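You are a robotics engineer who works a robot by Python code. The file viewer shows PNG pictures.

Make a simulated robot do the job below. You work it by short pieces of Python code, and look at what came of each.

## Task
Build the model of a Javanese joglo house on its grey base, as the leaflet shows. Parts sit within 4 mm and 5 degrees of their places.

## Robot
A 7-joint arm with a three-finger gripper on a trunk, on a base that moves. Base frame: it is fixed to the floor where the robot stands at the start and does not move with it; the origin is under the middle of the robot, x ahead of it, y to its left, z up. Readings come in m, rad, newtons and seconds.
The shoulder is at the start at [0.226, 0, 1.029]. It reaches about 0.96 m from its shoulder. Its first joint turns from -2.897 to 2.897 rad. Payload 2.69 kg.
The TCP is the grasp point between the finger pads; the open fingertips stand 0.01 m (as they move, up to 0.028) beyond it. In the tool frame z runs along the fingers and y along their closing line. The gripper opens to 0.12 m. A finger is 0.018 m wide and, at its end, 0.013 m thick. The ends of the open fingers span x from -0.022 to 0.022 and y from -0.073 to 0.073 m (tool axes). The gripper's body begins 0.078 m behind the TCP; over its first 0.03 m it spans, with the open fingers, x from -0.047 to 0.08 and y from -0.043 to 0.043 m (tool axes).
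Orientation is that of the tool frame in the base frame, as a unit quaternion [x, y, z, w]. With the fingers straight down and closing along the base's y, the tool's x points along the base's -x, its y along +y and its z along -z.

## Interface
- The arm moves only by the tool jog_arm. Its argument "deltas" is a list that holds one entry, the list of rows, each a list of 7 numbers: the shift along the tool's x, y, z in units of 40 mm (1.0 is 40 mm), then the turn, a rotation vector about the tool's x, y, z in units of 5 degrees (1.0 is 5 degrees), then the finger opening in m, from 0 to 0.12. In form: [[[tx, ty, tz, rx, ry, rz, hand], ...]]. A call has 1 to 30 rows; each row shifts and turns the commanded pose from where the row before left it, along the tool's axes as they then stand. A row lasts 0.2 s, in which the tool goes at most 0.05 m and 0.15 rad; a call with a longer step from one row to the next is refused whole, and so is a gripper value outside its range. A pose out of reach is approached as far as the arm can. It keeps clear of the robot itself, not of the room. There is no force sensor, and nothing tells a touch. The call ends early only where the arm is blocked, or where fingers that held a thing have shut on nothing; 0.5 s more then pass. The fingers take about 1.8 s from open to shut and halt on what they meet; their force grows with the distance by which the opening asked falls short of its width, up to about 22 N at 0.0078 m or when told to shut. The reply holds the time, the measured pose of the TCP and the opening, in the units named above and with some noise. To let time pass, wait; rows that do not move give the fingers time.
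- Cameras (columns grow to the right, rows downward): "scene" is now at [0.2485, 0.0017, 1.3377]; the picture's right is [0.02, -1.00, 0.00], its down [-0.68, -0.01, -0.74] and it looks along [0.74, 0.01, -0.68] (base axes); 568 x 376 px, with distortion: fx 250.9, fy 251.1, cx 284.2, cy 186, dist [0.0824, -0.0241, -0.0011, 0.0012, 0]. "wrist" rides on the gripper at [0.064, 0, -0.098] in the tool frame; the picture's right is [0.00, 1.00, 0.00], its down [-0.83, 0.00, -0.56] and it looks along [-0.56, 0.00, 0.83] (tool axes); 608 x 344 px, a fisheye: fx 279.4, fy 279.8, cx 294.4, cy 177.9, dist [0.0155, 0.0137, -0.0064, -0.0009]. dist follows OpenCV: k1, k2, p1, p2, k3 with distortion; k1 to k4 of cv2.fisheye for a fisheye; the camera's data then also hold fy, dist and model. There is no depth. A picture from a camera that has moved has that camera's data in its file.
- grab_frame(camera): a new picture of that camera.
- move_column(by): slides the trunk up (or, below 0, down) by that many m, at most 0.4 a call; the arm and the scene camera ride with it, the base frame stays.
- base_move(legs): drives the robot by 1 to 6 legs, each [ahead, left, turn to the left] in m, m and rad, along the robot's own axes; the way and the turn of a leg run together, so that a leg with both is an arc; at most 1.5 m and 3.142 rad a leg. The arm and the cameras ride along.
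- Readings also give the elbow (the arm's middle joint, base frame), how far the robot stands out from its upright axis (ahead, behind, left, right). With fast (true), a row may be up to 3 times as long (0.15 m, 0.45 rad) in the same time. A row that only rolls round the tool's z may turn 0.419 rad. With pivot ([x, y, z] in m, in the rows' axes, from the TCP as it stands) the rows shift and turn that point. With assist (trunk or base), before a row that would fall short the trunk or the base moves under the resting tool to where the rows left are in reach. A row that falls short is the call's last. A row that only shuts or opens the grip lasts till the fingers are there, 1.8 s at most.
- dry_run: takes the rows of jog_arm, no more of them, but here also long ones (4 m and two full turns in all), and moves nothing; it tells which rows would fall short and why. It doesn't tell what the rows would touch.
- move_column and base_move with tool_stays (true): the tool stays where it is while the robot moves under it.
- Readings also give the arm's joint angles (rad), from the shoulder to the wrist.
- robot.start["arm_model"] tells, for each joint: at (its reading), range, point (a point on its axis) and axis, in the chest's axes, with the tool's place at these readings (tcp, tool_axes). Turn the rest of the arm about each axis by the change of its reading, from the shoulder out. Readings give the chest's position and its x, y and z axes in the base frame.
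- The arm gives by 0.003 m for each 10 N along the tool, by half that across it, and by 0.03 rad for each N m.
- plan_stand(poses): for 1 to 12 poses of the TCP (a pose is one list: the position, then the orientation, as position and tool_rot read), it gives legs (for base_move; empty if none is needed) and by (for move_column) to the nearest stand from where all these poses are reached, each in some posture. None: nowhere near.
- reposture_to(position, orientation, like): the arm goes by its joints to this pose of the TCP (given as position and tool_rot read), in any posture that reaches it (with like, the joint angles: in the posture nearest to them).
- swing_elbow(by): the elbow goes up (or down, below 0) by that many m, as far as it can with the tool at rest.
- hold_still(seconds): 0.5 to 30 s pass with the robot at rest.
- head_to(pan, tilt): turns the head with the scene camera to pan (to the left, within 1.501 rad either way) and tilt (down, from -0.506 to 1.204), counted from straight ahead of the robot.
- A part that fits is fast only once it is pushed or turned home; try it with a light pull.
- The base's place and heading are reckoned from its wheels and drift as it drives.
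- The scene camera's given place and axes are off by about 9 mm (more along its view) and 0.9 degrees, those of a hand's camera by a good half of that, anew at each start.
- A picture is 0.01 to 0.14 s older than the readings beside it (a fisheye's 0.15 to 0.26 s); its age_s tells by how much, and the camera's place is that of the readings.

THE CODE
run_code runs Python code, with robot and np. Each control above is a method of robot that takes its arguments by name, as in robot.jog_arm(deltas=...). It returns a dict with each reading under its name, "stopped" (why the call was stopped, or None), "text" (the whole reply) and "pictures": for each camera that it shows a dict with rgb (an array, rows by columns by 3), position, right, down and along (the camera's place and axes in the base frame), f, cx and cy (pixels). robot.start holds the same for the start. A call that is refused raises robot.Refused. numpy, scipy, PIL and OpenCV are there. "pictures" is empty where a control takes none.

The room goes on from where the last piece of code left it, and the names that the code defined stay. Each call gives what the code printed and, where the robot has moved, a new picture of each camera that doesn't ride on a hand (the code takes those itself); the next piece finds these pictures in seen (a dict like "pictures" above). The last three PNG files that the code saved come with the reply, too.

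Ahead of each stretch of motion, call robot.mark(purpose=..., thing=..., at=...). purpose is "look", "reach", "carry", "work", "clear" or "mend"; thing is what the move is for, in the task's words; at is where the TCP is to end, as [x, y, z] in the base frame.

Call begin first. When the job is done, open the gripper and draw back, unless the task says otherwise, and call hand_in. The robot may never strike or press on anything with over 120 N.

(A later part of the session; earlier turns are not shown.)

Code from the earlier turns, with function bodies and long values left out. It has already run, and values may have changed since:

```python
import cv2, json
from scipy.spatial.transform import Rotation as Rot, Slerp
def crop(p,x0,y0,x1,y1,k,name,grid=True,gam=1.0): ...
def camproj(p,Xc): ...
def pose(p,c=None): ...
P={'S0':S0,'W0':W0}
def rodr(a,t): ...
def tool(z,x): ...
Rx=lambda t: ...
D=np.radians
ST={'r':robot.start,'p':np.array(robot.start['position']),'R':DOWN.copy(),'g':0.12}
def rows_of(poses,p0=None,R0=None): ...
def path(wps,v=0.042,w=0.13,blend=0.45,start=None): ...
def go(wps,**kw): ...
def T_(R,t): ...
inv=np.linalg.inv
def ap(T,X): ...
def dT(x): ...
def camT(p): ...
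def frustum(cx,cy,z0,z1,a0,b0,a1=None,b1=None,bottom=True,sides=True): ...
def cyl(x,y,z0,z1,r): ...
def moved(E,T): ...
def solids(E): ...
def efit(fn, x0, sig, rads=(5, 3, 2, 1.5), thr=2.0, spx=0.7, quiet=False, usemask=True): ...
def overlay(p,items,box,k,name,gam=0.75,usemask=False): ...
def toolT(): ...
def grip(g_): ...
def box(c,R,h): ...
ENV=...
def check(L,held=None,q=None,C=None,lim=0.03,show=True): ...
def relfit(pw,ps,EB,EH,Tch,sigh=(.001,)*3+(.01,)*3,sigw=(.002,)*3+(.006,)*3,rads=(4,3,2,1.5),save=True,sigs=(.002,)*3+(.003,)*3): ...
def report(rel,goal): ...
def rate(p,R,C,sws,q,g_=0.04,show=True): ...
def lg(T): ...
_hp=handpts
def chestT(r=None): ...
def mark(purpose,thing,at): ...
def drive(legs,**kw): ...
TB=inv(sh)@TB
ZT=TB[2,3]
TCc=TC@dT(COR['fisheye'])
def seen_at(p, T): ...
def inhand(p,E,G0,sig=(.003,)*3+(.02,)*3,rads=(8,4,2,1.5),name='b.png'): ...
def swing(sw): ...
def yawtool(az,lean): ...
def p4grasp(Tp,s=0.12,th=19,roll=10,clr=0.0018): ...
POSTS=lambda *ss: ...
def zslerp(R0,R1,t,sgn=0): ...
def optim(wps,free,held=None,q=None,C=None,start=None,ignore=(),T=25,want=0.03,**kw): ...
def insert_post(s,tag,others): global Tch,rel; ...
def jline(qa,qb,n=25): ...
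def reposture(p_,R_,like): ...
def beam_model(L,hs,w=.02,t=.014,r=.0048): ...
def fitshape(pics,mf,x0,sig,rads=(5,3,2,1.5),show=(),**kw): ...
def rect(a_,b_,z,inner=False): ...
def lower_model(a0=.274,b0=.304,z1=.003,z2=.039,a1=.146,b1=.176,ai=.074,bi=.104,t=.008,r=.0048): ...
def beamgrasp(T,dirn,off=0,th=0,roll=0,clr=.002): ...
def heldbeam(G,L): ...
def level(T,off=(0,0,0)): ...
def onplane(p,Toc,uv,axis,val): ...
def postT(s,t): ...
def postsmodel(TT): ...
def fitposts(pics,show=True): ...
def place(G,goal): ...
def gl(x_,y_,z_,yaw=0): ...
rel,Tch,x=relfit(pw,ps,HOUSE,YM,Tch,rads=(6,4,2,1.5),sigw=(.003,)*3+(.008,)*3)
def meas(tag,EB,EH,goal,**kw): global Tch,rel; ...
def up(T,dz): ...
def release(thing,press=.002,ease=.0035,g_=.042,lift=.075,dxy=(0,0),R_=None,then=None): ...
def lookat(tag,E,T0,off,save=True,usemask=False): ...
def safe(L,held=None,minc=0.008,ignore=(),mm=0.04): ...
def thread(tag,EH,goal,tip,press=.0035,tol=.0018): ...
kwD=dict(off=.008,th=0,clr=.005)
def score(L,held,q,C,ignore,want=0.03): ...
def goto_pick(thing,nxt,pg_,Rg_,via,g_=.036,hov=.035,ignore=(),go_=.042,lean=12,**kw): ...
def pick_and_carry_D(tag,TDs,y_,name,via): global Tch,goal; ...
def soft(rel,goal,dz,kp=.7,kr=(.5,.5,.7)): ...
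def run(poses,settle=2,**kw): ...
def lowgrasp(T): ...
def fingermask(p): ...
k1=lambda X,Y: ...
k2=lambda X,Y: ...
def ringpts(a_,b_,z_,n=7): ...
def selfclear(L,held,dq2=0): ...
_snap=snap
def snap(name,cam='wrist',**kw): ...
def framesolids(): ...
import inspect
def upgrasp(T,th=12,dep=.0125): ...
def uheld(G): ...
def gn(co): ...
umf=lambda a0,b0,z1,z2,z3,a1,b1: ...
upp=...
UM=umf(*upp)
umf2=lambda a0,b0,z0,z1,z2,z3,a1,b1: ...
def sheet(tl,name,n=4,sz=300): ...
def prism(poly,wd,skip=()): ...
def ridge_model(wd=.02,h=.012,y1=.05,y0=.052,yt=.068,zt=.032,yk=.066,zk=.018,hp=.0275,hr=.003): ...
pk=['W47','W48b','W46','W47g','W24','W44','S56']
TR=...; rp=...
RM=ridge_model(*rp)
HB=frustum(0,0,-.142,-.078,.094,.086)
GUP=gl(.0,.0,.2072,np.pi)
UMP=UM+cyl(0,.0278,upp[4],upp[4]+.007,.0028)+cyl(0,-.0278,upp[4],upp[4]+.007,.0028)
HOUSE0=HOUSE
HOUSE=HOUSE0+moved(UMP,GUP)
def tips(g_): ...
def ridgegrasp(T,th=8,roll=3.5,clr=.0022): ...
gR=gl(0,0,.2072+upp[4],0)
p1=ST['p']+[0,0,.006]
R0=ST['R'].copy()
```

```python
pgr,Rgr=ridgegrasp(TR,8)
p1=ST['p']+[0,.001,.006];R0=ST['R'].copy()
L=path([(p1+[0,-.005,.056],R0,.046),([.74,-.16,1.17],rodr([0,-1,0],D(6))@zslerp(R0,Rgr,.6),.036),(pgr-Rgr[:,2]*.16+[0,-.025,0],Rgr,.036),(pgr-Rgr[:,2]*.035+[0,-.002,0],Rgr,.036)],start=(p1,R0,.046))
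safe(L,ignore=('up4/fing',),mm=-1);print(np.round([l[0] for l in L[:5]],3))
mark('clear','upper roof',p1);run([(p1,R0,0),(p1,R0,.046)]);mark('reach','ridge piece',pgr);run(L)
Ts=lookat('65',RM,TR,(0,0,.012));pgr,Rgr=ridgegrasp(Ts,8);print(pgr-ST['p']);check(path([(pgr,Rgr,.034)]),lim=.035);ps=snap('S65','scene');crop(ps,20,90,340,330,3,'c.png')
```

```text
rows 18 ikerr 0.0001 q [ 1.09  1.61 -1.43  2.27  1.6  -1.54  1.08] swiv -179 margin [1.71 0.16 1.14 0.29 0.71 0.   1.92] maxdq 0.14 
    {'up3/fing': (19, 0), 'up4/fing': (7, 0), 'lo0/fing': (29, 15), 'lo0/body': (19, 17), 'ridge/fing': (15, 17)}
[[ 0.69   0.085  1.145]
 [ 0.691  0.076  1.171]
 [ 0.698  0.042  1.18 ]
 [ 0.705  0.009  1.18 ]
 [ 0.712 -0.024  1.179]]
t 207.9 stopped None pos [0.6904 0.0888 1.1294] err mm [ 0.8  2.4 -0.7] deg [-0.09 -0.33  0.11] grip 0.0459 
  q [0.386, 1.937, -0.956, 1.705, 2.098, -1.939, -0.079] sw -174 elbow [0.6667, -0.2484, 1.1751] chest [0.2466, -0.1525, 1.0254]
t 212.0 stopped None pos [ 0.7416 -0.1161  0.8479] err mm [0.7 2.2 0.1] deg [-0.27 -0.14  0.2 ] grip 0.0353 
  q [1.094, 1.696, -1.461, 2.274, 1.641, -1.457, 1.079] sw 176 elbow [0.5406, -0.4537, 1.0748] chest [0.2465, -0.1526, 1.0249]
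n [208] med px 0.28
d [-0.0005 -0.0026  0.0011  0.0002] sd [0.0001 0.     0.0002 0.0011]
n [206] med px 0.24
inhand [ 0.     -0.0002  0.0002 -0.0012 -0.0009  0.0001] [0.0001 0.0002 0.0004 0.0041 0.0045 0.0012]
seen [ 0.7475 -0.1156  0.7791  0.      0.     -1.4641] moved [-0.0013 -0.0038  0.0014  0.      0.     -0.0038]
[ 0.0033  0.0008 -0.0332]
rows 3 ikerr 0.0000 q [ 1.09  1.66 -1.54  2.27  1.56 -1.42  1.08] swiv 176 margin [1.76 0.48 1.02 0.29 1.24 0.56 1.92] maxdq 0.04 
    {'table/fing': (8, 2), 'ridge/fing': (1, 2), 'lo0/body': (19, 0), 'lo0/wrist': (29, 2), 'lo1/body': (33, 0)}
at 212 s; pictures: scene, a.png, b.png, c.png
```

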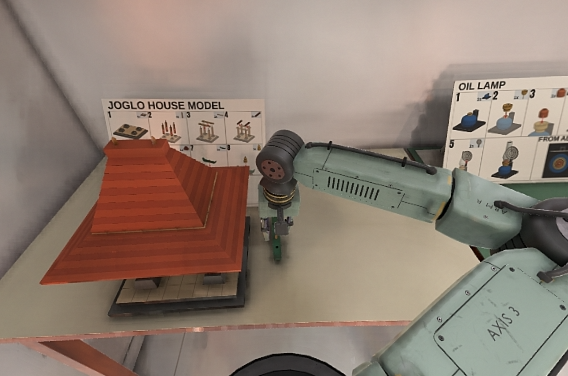

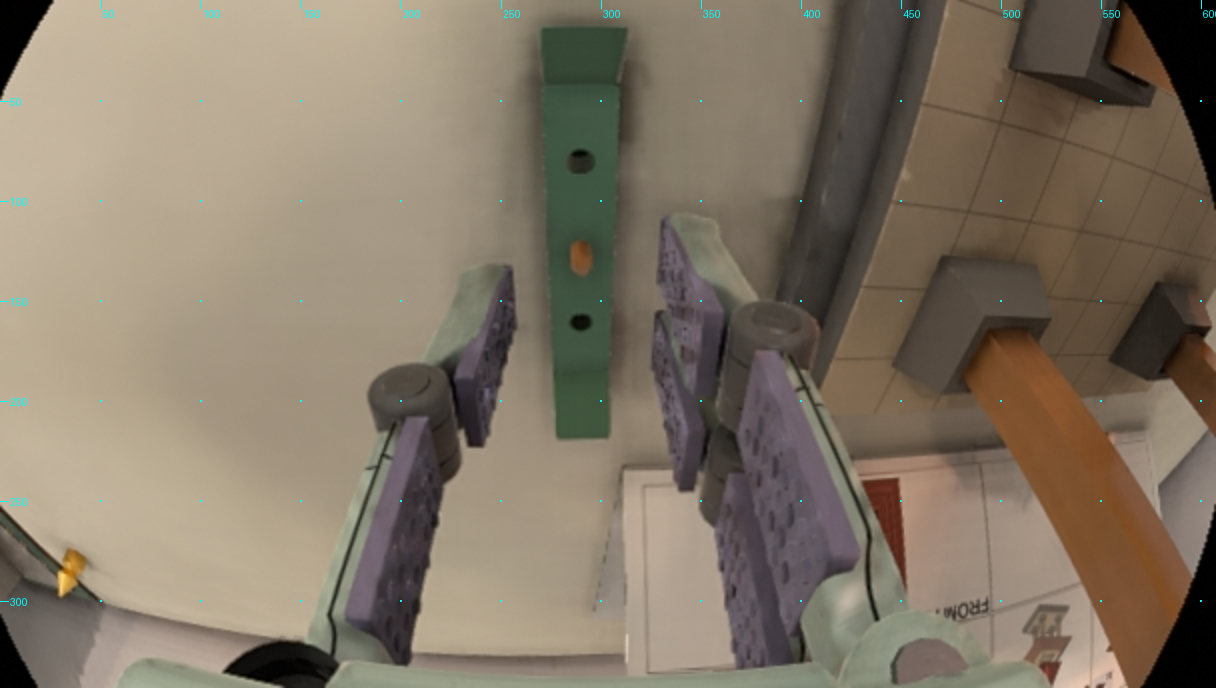

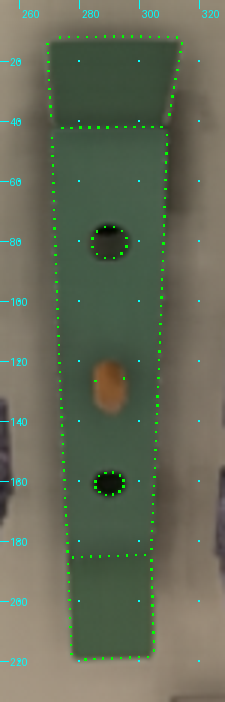

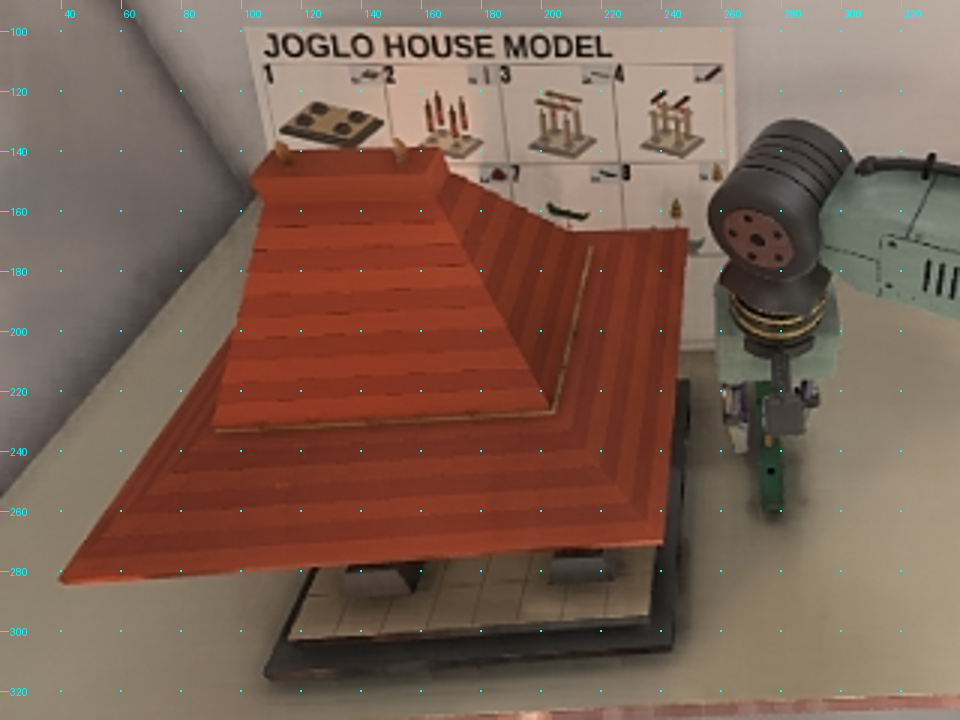

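```python
TR,rp=fitshape(['W65']+pk,ridge_model,np.r_[.7485,-.113,-1.4603,rp],[.003,.003,.03]+[.001]*10,rads=(7,3,2,1.5),usemask=False,show=[(0,'c.png')]);RM=ridge_model(*rp)
Ts=lookat('66',RM,TR,(0,0,.012),save=False);Ts[2,3]=min(Ts[2,3],(Ts[2,3]+ZT)/2+.0003);pgr,Rgr=ridgegrasp(Ts,8);print(pgr,pgr-ST['p'])
assert abs(Ts[2,3]-ZT)<.002
mark('reach','ridge piece',pgr);go([(pgr,Rgr,.034)],v=.018);r_=grip(0.)
pw=snap('W67',save='a.png');G0_=inv(toolT())@Ts;Tch=inhand(pw,RM,G0_,sig=(.003,)*3+(.01,.06,.02));GR=TCc@Tch;print(GR)
```

```text
n [207, 141, 150, 174, 207, 106, 118, 60] med px 0.13
[ 0.7488 -0.1122 -1.4602  0.0196  0.0126  0.0496  0.0491  0.0672  0.029   0.0587  0.0057  0.0278  0.0033] 
 [0.0007 0.0007 0.0018 0.0001 0.0001 0.0001 0.0007 0.0002 0.0002 0.0004 0.0007 0.0001 0.0001]
n [209] med px 0.20
d [-0.0003 -0.0021  0.0009  0.0001] sd [0.0001 0.     0.0002 0.0011]
n [207] med px 0.19
inhand [ 0.     -0.0001  0.0001 -0.0013 -0.0013 -0.0001] [0.0001 0.0002 0.0004 0.004  0.0045 0.0012]
seen [ 0.7478 -0.1155  0.7788  0.      0.     -1.4642] moved [-0.001  -0.0033  0.001   0.      0.     -0.004 ]
[ 0.7444 -0.1175  0.814 ] [ 0.0035  0.0009 -0.0338]
t 213.3 stopped None pos [ 0.7455 -0.1158  0.8156] err mm [1.1 1.6 1.6] deg [-0.13 -0.   -0.02] grip 0.0353 
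  q [1.082, 1.653, -1.541, 2.272, 1.553, -1.426, 1.094] sw 176 elbow [0.5478, -0.4513, 1.0551] chest [0.2465, -0.1525, 1.0249]
t 214.1 stopped None pos [ 0.7455 -0.1158  0.8154] err mm [1.1 1.6 1.4] deg [-0.13 -0.   -0.02] grip 0.0204 
  q [1.082, 1.653, -1.541, 2.272, 1.553, -1.426, 1.094] sw 176 elbow [0.5478, -0.4513, 1.0551] chest [0.2466, -0.1525, 1.0249]
n [266] med px 0.30
inhand [ 0.     -0.0003  0.0002 -0.0096  0.0064 -0.0074] [0.0001 0.0002 0.0003 0.0039 0.009  0.001 ]
[[-0.0003 -0.9889 -0.1484  0.0017]
 [-0.9985 -0.0079  0.0546 -0.0006]
 [-0.0552  0.1482 -0.9874  0.0354]
 [ 0.      0.      0.      1.    ]]
at 214 s; pictures: scene, c.png, a.png, b.png
```

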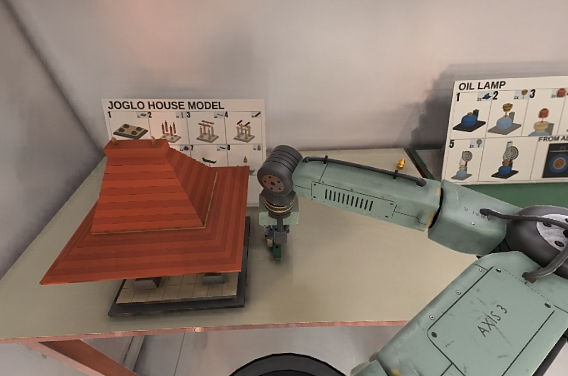

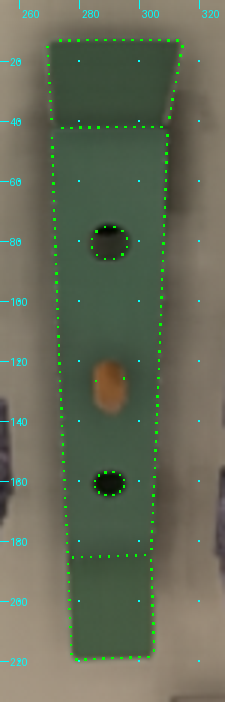

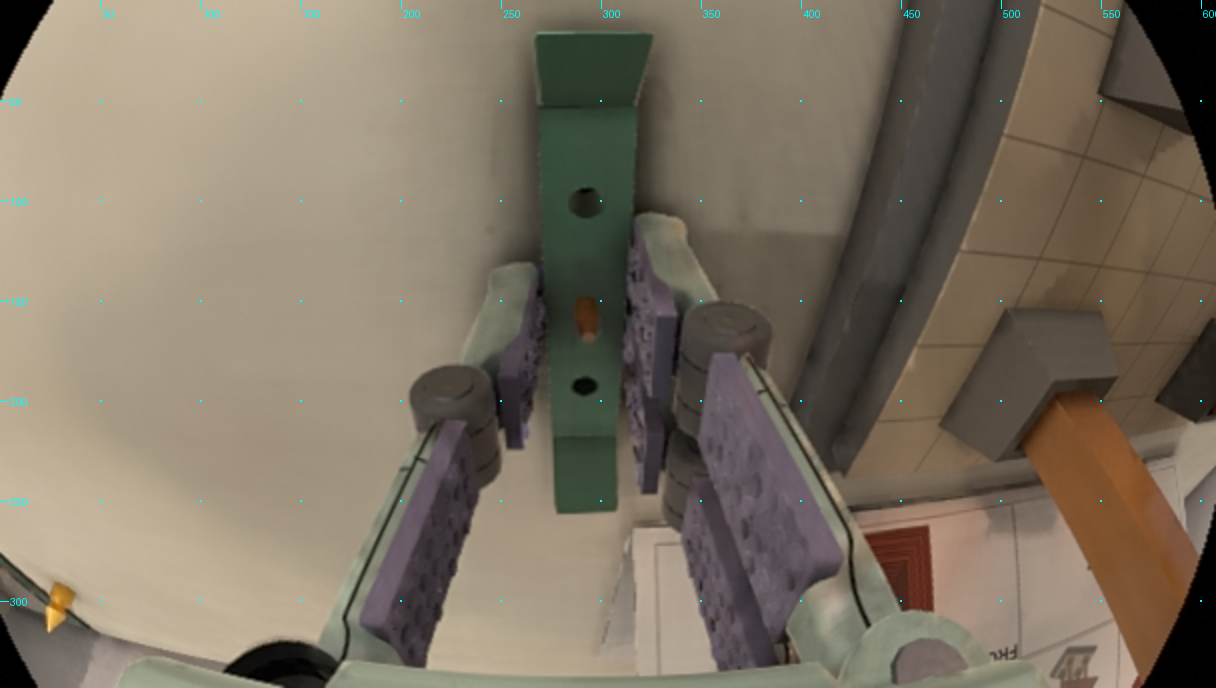

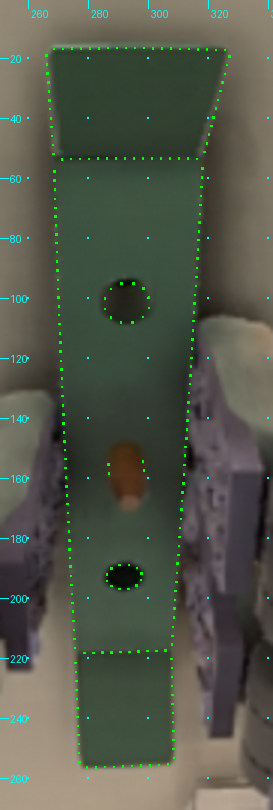

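```python
ENV.pop('ridge',None);ppr,Rpr=place(GR,gR)
mark('carry','ridge piece',ppr);go([(pgr+[-.002,-.003,.025],Rgr,0)],v=.02)
Tg_=Tch.copy();pw=snap('W68',save='c.png');Tch=inhand(pw,RM,GR,sig=(.003,)*3+(.01,.06,.02));sl=lg(inv(Tg_)@Tch);print('slip',sl,ST['r']['gripper_width']);assert np.linalg.norm(sl[:3])<.0012 and ST['r']['gripper_width']>.018
GR=TCc@Tch;ppr,Rpr=place(GR,gR);HR=heldbeam(GR,.135)
L=path([(pgr+[-.01,-.03,.2],Rgr,0),([.725,-.115,ppr[2]+.03],rodr([.6,-.8,0],D(7))@zslerp(Rgr,Rpr,.45),0),(ppr+[0,-.025,.04],rodr([1,0,0],D(2))@Rpr,0),(ppr+[0,0,.024],Rpr,0)])
safe(L,HR,mm=-1,minc=.004);run(L);Tg_=Tch.copy();meas('69',HOUSE,RM,gR,sigh=(.0007,)*3+(.005,.015,.004));print('slip',lg(inv(Tg_)@Tch));crop(P['W69'],0,0,608,344,2,'c.png')
```

```text
t 215.2 stopped None pos [ 0.7423 -0.1182  0.8387] err mm [-0.1  2.2 -0.3] deg [-0.13 -0.   -0.02] grip 0.0204 
  q [1.094, 1.684, -1.482, 2.271, 1.618, -1.449, 1.084] sw 176 elbow [0.5443, -0.4546, 1.0682] chest [0.2466, -0.1525, 1.0253]
n [256] med px 0.24
inhand [ 0.0001  0.0004 -0.0007  0.0087  0.0006 -0.0004] [0.0001 0.0002 0.0003 0.0037 0.0067 0.0009]
slip [ 0.0001  0.0004 -0.0007  0.0087  0.0006 -0.0004] 0.0204
rows 18 ikerr 0.0001 q [ 0.38  2.03 -0.96  1.56  2.19 -1.99 -0.13] swiv -176 margin [1.71 0.13 1.12 0.3  0.65 0.01 1.94] maxdq 0.12 
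    {'lo0/body': (23, 0), 'up4/held': (8, 17), 'up4/fing': (22, 17)}
t 219.4 stopped None pos [0.691  0.0876 1.1723] err mm [ 0.6  2.6 -0.4] deg [-0.04 -0.11 -0.15] grip 0.0204 
  q [0.368, 2.032, -0.963, 1.557, 2.19, -1.986, -0.133] sw -176 elbow [0.6488, -0.2388, 1.2031] chest [0.2466, -0.1527, 1.0256]
n [367, 233, 727, 30] med px 0.24
[[-0.0009 -0.0052 -0.0042 -0.0128  0.0034  0.0098]
 [ 0.0001  0.0001 -0.0001  0.0019  0.0014  0.0019]
 [ 0.0015  0.0018  0.0007  0.0009 -0.0028  0.0018]]
offset mm [ 2.   -2.47 23.14] deg [ 0.72  0.47 -0.1 ]
slip [ 0.0001  0.0001 -0.0001  0.0019  0.0014  0.0019]
at 219 s; pictures: scene, a.png, b.png, c.png
```

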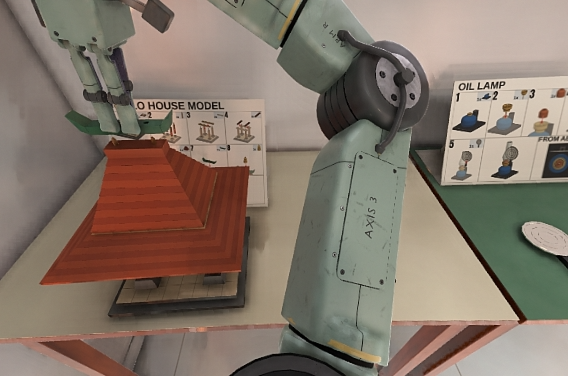

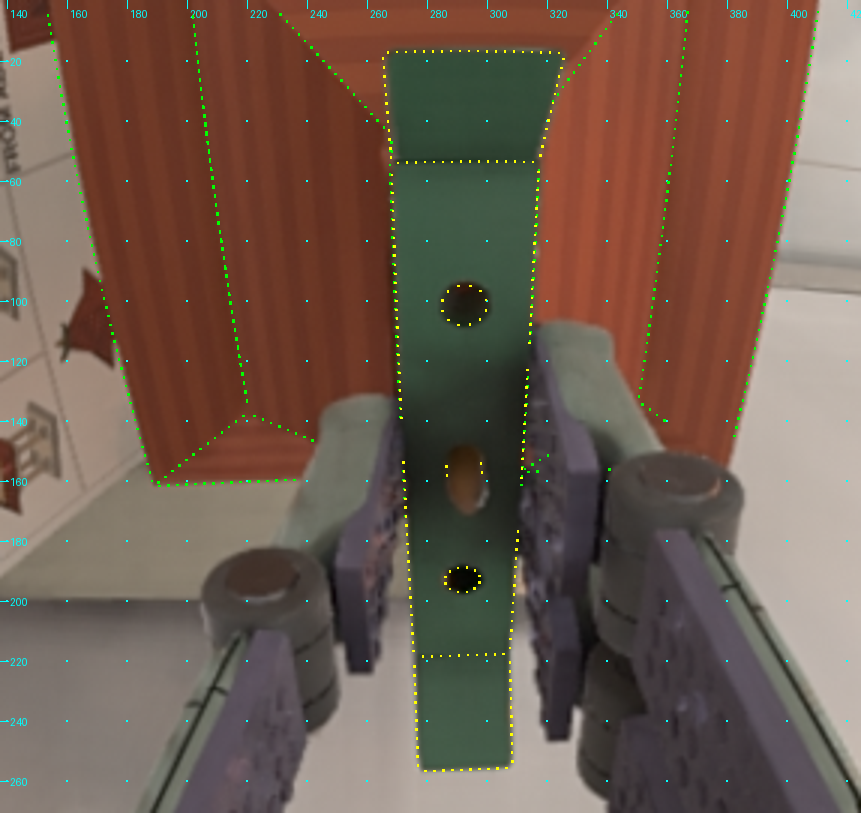

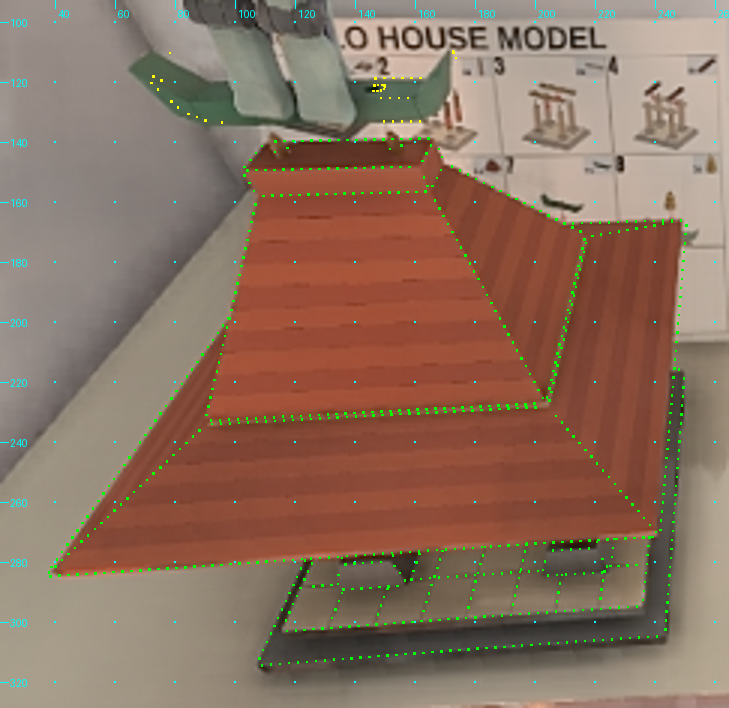

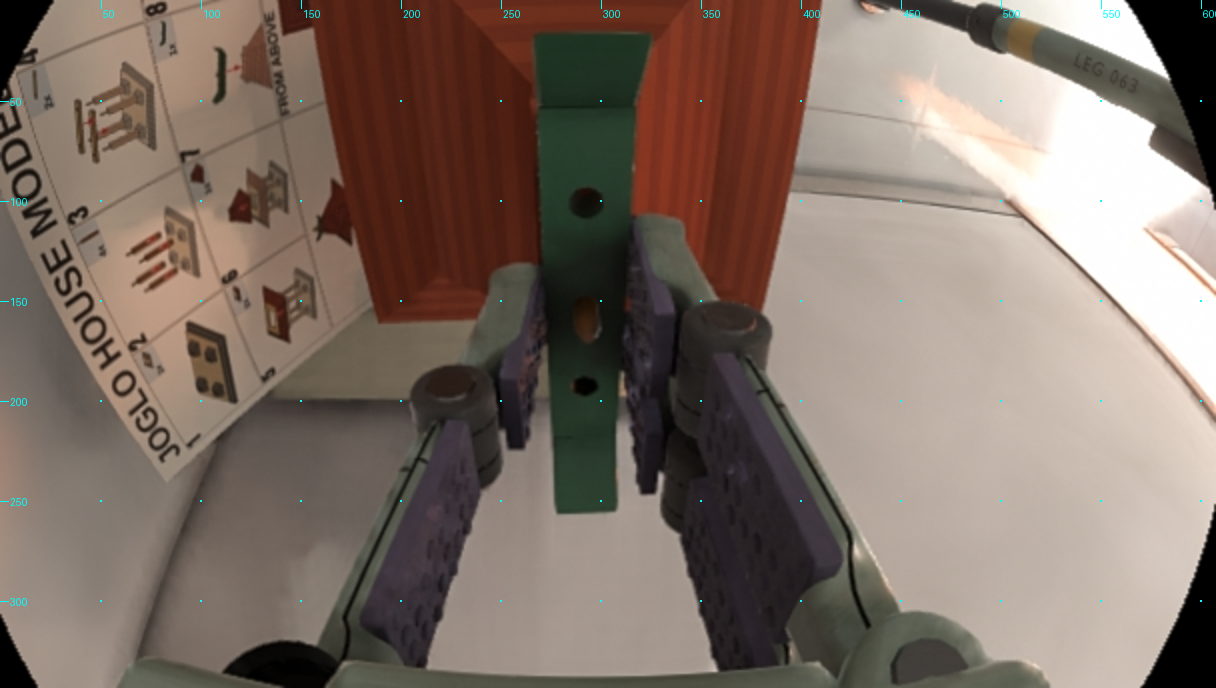

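```python
def geomask(p):
    g_=p['r']['gripper_width'];Tco=inv(camT(p))@T_(ST['Rm'],ST['pm']);m=np.zeros(p['rgb'].shape[:2],np.uint8)
    for xs,ys,zs in[((-.025,.025),(g_/2-.001,g_/2+.016),(-.02,.032)),((-.012,.012),(-g_/2+.001,-g_/2-.016),(-.02,.032)),((-.027,.027),(-g_/2-.03,g_/2+.03),(-.08,-.008)),((-.06,.085),(-.046,.046),(-.15,-.075))]:
        uv=camproj(p,ap(Tco,np.array([(x_,y_,z_) for x_ in xs for y_ in ys for z_ in zs])));cv2.fillConvexPoly(m,cv2.convexHull(np.int32(uv.round())),1)
    p['mask']=m>0
UPH=moved(UMP,GUP)
def meas2(tag,EB,EH,goal,new=True,**kw):
    global rel,Tch
    if new: snap('W'+tag);snap('S'+tag,'scene')
    pw,ps=P['W'+tag],P['S'+tag];geomask(ps);kw.setdefault('sigw',(.003,)*3+(.006,)*3);kw.setdefault('rads',(6,4,3,2,1.5));kw.setdefault('sigh',(.0007,)*3+(.005,.015,.004));rel,Tch,x=relfit(pw,ps,EB,EH,Tch,**kw);report(rel,goal);return rel
meas2('69',UPH,RM,gR,new=False);
```

```text
n [188, 233, 257, 83] med px 0.23
[[-0.0013 -0.0013 -0.003   0.0057  0.0045  0.013 ]
 [-0.      0.0003 -0.0005  0.0035 -0.0022 -0.0003]
 [-0.0014  0.0004  0.0053 -0.001  -0.0025  0.0049]]
offset mm [ 2.09 -0.81 22.79] deg [-0.14  0.49 -0.16]
at 219 s; pictures: a.png, b.png
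```

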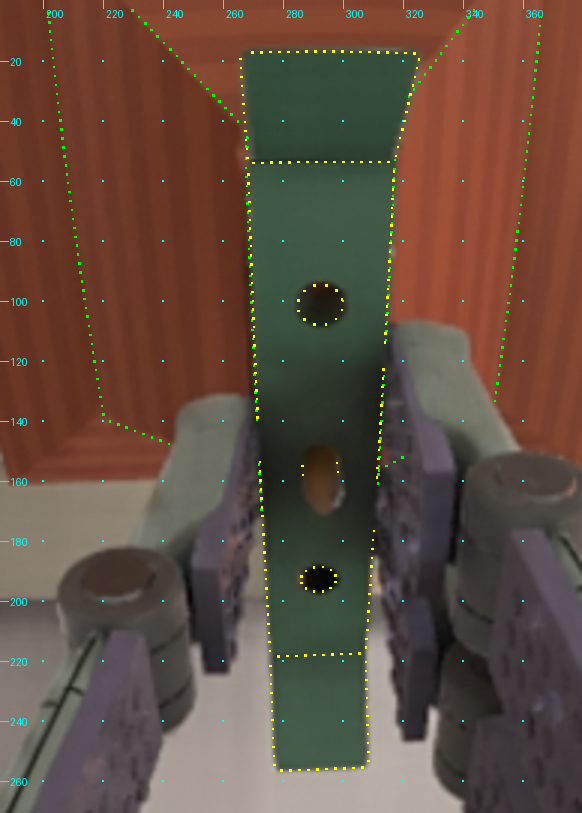

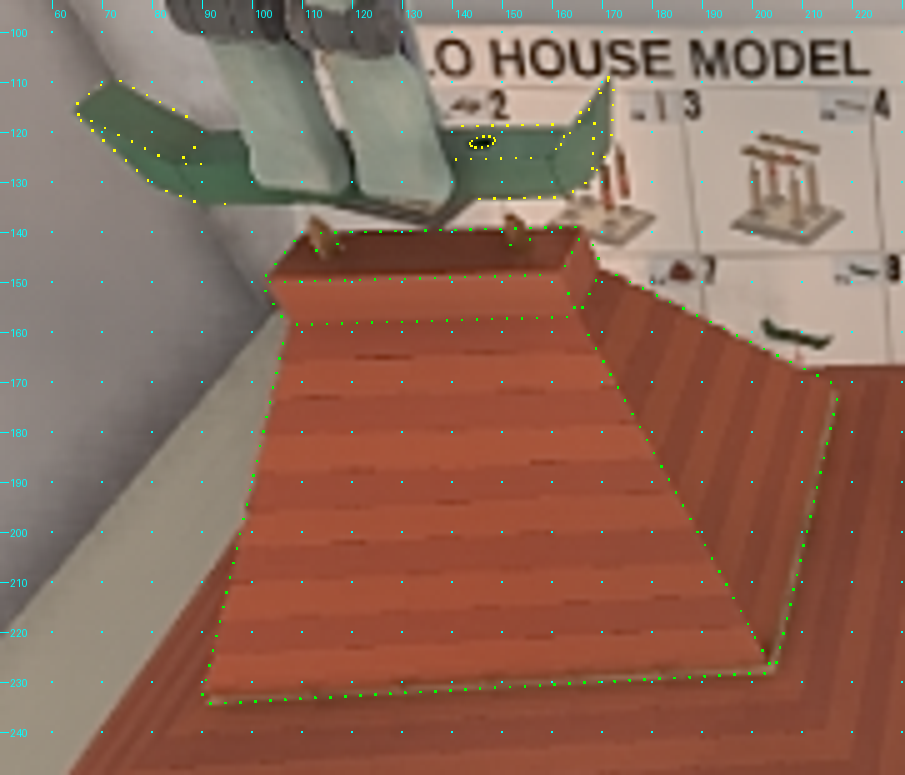

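```python
go([soft(rel,gR,.0135,kp=.9,kr=(.3,.3,.6))],v=.012);meas2('70',UPH,RM,gR);crop(P['W70'],255,40,335,130,9,'c.png',gam=.55)
```

```text
t 220.4 stopped None pos [0.6894 0.0874 1.1625] err mm [ 1.   1.8 -0.9] deg [-0.09  0.03 -0.25] grip 0.0204 
  q [0.377, 2.016, -0.965, 1.588, 2.185, -1.972, -0.119] sw -176 elbow [0.6526, -0.2465, 1.1993] chest [0.2466, -0.1525, 1.0256]
n [162, 235, 244, 87] med px 0.20
[[ 0.002  -0.0019 -0.0047  0.0022 -0.0044  0.0051]
 [-0.     -0.      0.      0.0008  0.     -0.0003]
 [-0.002   0.0005  0.0046  0.0008 -0.0011  0.0024]]
offset mm [-1.79 -0.44 15.39] deg [ 0.13 -0.12 -0.38]
at 220 s; pictures: scene, a.png, b.png, c.png
```

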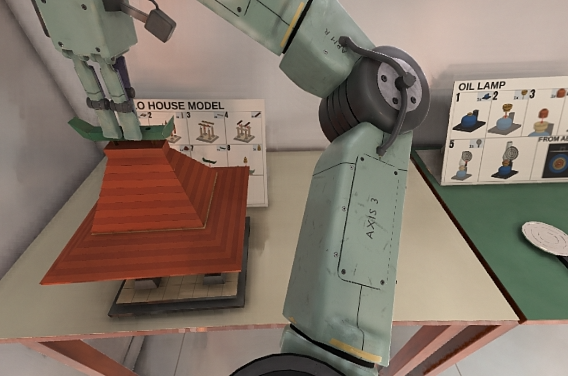

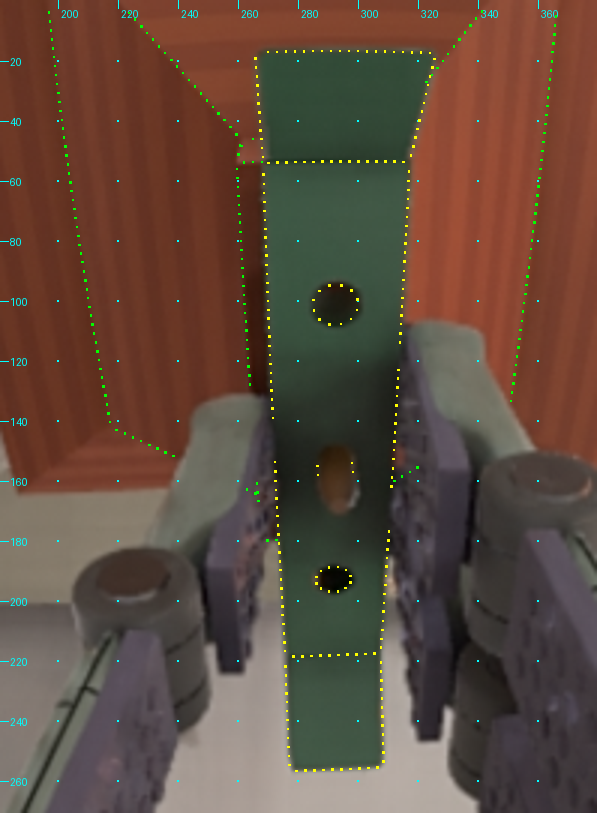

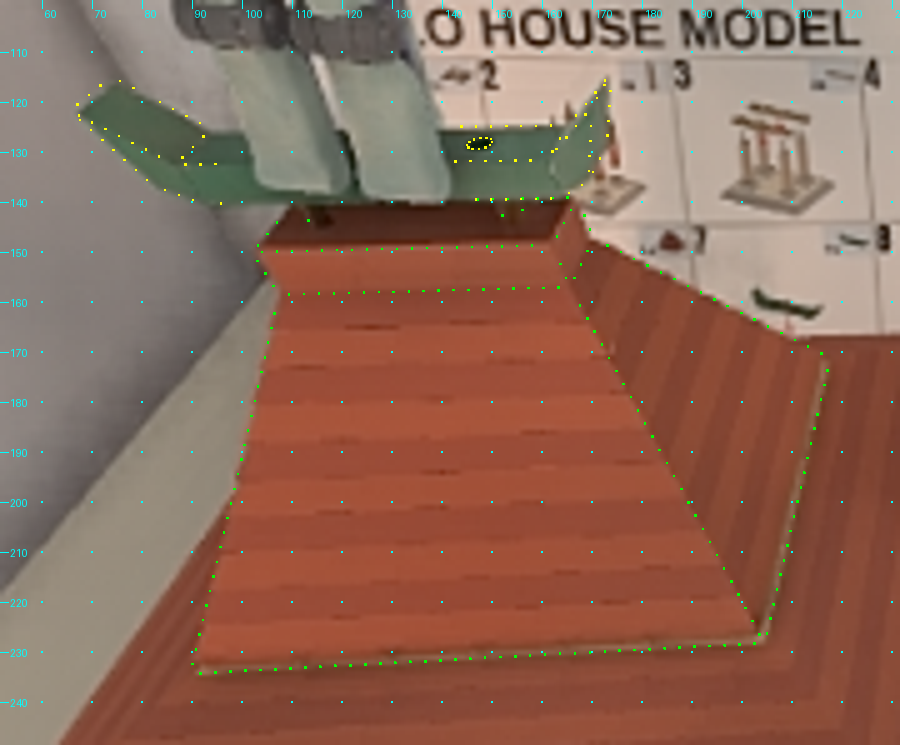

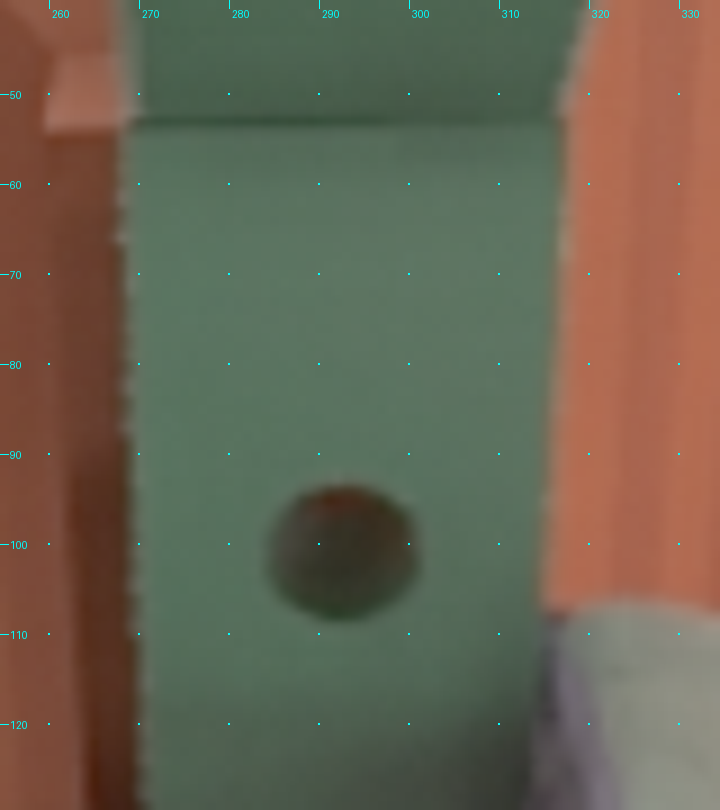

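```python
Tg_=Tch.copy();go([soft(rel,gR,.0105,kp=.7,kr=(0,0,.4))],v=.008);meas2('71',UPH,RM,gR,rads=(4,3,2,1.5));print('slip',lg(inv(Tg_)@Tch));crop(P['W71'],255,40,335,130,9,'c.png',gam=.55)
```

```text
t 221.3 stopped None pos [0.69   0.089  1.1581] err mm [ 0.4  3.  -0.5] deg [-0.09  0.03 -0.4 ] grip 0.0204 
  q [0.377, 2.005, -0.97, 1.599, 2.178, -1.965, -0.119] sw -176 elbow [0.6543, -0.2416, 1.1939] chest [0.2466, -0.1526, 1.0256]
n [200, 236, 234, 83] med px 0.22
[[ 0.001  -0.0028 -0.0046  0.0031 -0.006   0.0081]
 [ 0.      0.     -0.     -0.0004 -0.0009  0.0006]
 [-0.0018  0.0005  0.0049  0.0004 -0.0017  0.0033]]
offset mm [-0.    0.3  10.14] deg [ 0.12 -0.04 -0.41]
slip [ 0.      0.     -0.     -0.0004 -0.0009  0.0006]
at 221 s; pictures: scene, a.png, b.png, c.png
```

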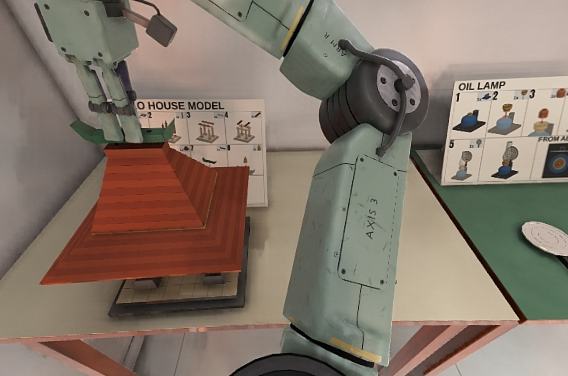

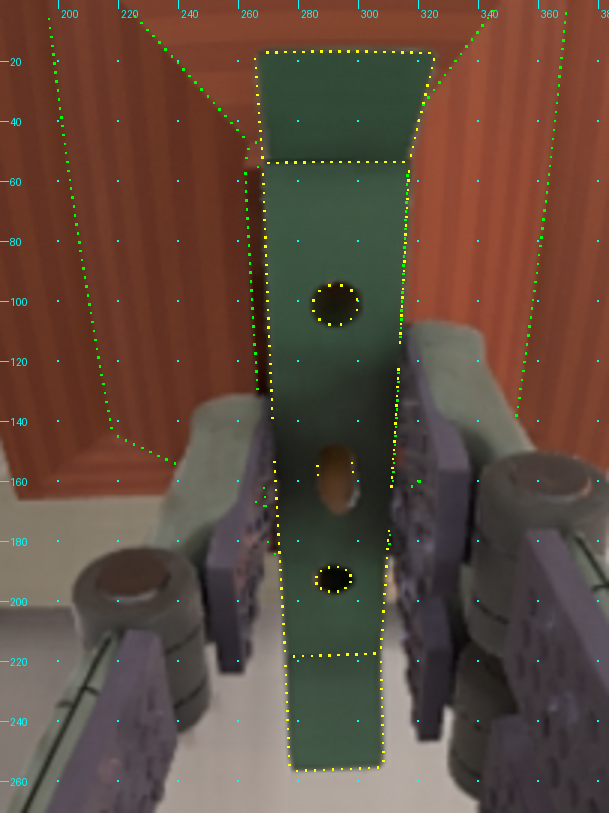

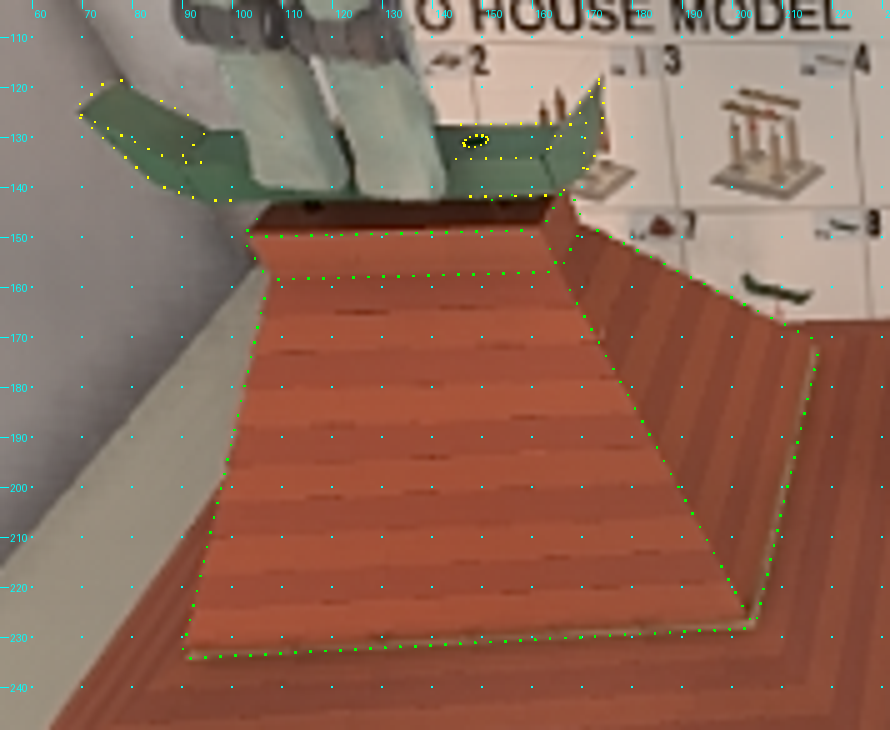

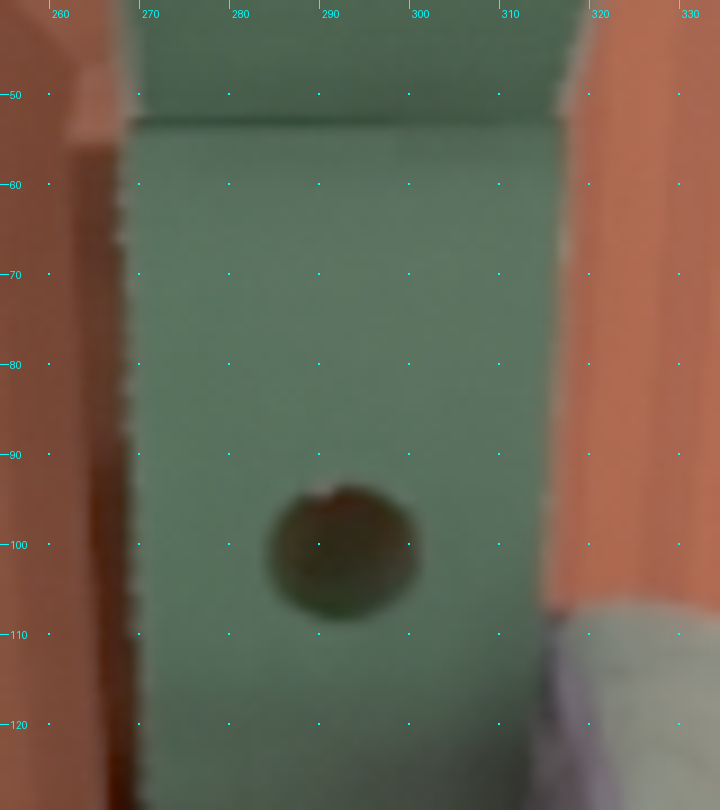

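```python
tg_=soft(rel,gR,-.003,kp=.5,kr=(0,0,.4));mark('work','ridge piece',tg_[0]);go([tg_],v=.007);meas2('72',UPH,RM,gR,rads=(4,3,2,1.5));print('slip',lg(inv(Tg_)@Tch));crop(P['W72'],255,40,335,130,9,'c.png',gam=.55)
```

```text
t 222.5 stopped None pos [0.6895 0.088  1.1486] err mm [-0.1  2.2  3.2] deg [-0.06 -0.32 -0.11] grip 0.0204 
  q [0.384, 1.986, -0.97, 1.628, 2.164, -1.953, -0.115] sw -175 elbow [0.6536, -0.2483, 1.1864] chest [0.2462, -0.1527, 1.0258]
n [179, 232, 211, 78] med px 0.19
[[-0.0029 -0.0012 -0.002   0.0043  0.0069  0.0219]
 [ 0.0001  0.0001 -0.0003  0.0041  0.0001  0.0021]
 [-0.0029 -0.0002  0.0035  0.0004  0.001   0.0015]]
offset mm [2.62 3.56 0.34] deg [ 0.42  0.73 -0.17]
slip [ 0.0001  0.0002 -0.0003  0.0037 -0.0008  0.0026]
at 223 s; pictures: scene, a.png, b.png, c.png
```

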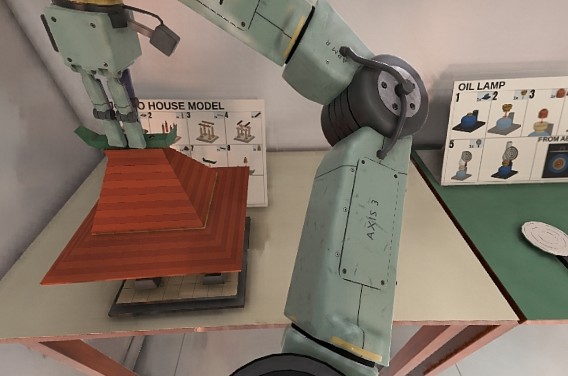

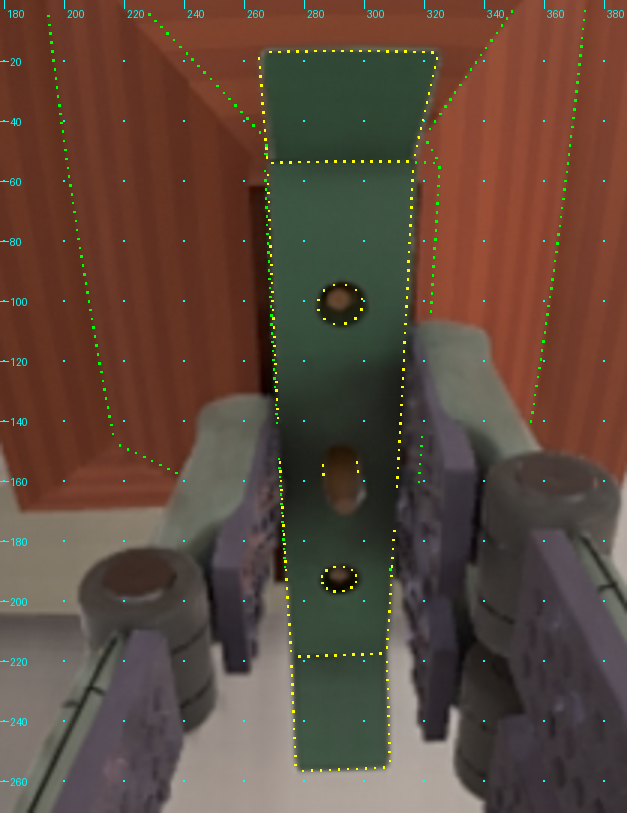

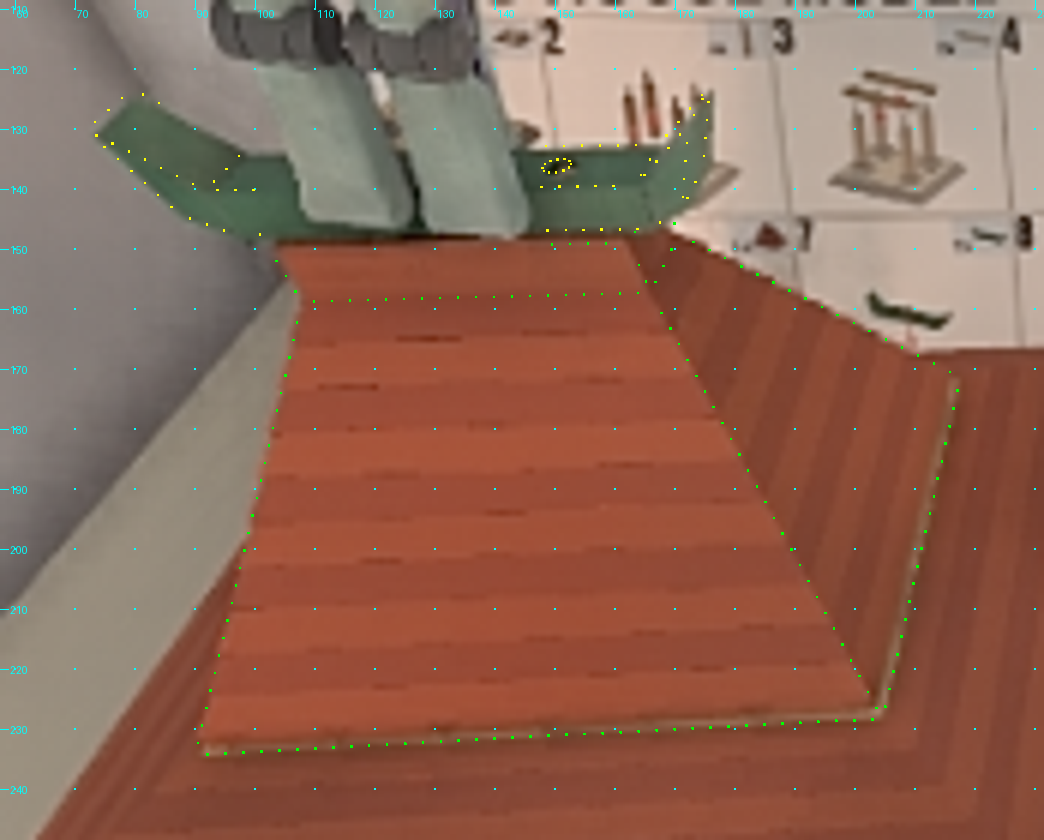

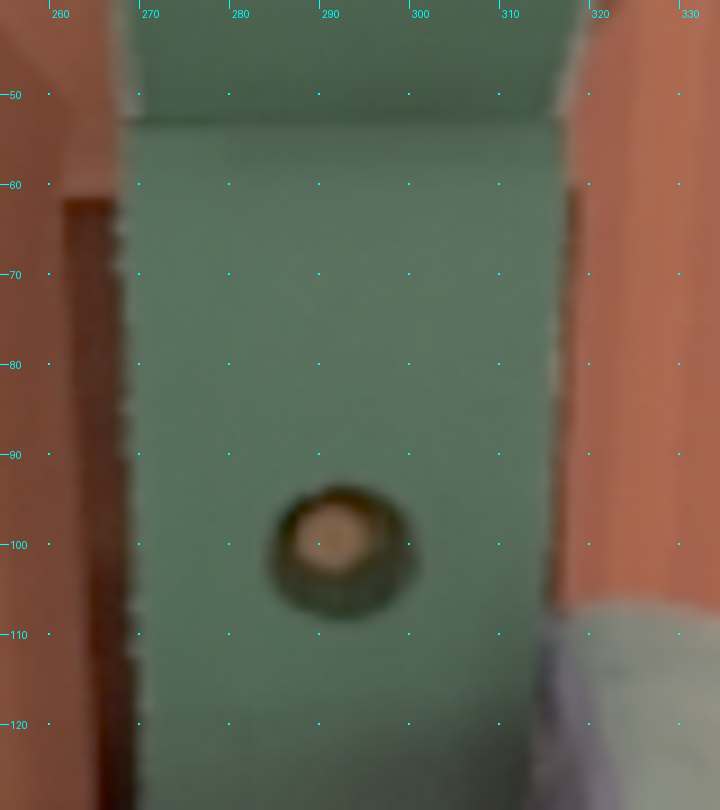

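```python
X0=np.array([.001,-.0028,-.0046,.0031,-.006,.0081,0,0,0,0,0,0,-.0018,.0005,.0049,.0004,-.0017,.0033])
def relfit2(pw,ps,EB,EH,Tch,sigh,sigw=(.002,)*3+(.006,)*3,rads=(4,3,2,1.5),sigs=(.002,)*3+(.003,)*3,x0=None,boxes=(None,None)):
    Cw,Cs=camT(pw),camT(ps)
    def fn_(x):
        A=Cw@dT(x[:6]);H=Tch@dT(x[6:12]);rel=inv(TB)@A@H;Eb=EB+moved(solids(EH),rel);Eh=EH+moved(solids(EB),inv(rel));B=inv(Cs@dT(x[12:18]))
        return [(pw,Eb,inv(A)@TB),(pw,Eh,H),(ps,Eb,B@TB),(ps,Eh,B@A@H)]
    x,sd=efit(fn_,X0 if x0 is None else x0,np.r_[sigw,sigh,sigs],rads=rads);print(x.reshape(3,6));o=fn_(x)
    overlay(pw,[o[0][1:],o[1][1:]],boxes[0],None,'a.png',usemask=True);overlay(ps,[o[2][1:],o[3][1:]],boxes[1],None,'b.png',usemask=True)
    return inv(o[0][2])@o[1][2],o[1][2],x
rel,Tch,x_=relfit2(P['W72'],P['S72'],UPH,RM,Tch,(.0007,)*3+(.005,.015,.004));report(rel,gR);relR=rel.copy()
cF=np.array([1.07,-.53,ZT]);tl=[]
for k_ in P:
    C_=camT(P[k_]);Qc=ap(inv(C_),np.array([cF+[dx,dy,dz] for dx in(-.02,.02) for dy in(-.02,.02) for dz in(-.0,.045)]));uv_=camproj(P[k_],Qc);H_,W_=P[k_]['rgb'].shape[:2]
    if (Qc[:,2]>0).all() and uv_.min()>-5 and uv_[:,0].max()<W_+5 and uv_[:,1].max()<H_+5: tl.append((k_,uv_,np.linalg.norm(C_[:3,3]-cF)))
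tl.sort(key=lambda t_:t_[2]);print([(t_[0],round(t_[2],2)) for t_ in tl[:24]]);sheet([t_[:2] for t_ in tl[:20]],'c.png',5,210)
```

```text
n [201, 233, 213, 79] med px 0.16
[[ 0.0021 -0.0035 -0.0042  0.0043 -0.0079  0.0116]
 [-0.     -0.0002  0.0004 -0.0024  0.0026  0.0002]
 [-0.0018  0.001   0.0058  0.0007 -0.0026  0.0051]]
offset mm [0.04 0.21 0.98] deg [ 0.29 -0.15 -0.28]
[('W26', np.float64(0.27)), ('W28', np.float64(0.29)), ('W27', np.float64(0.31)), ('W67', np.float64(0.58)), ('W68', np.float64(0.59)), ('W65', np.float64(0.59)), ('W66', np.float64(0.59)), ('W2', np.float64(0.6)), ('W6', np.float64(0.77)), ('W11', np.float64(0.77)), ('W48b', np.float64(0.77)), ('W5', np.float64(0.78)), ('W48a', np.float64(0.78)), ('W47', np.float64(0.79)), ('W1', np.float64(0.84)), ('W45b', np.float64(0.89)), ('W45a', np.float64(0.89)), ('W44', np.float64(0.9)), ('W17', np.float64(0.91)), ('W25b', np.float64(0.93)), ('W25a', np.float64(0.94)), ('W24', np.float64(0.94)), ('S40', np.float64(0.98)), ('S48a', np.float64(0.98))]
at 223 s; pictures: a.png, b.png, c.png
```

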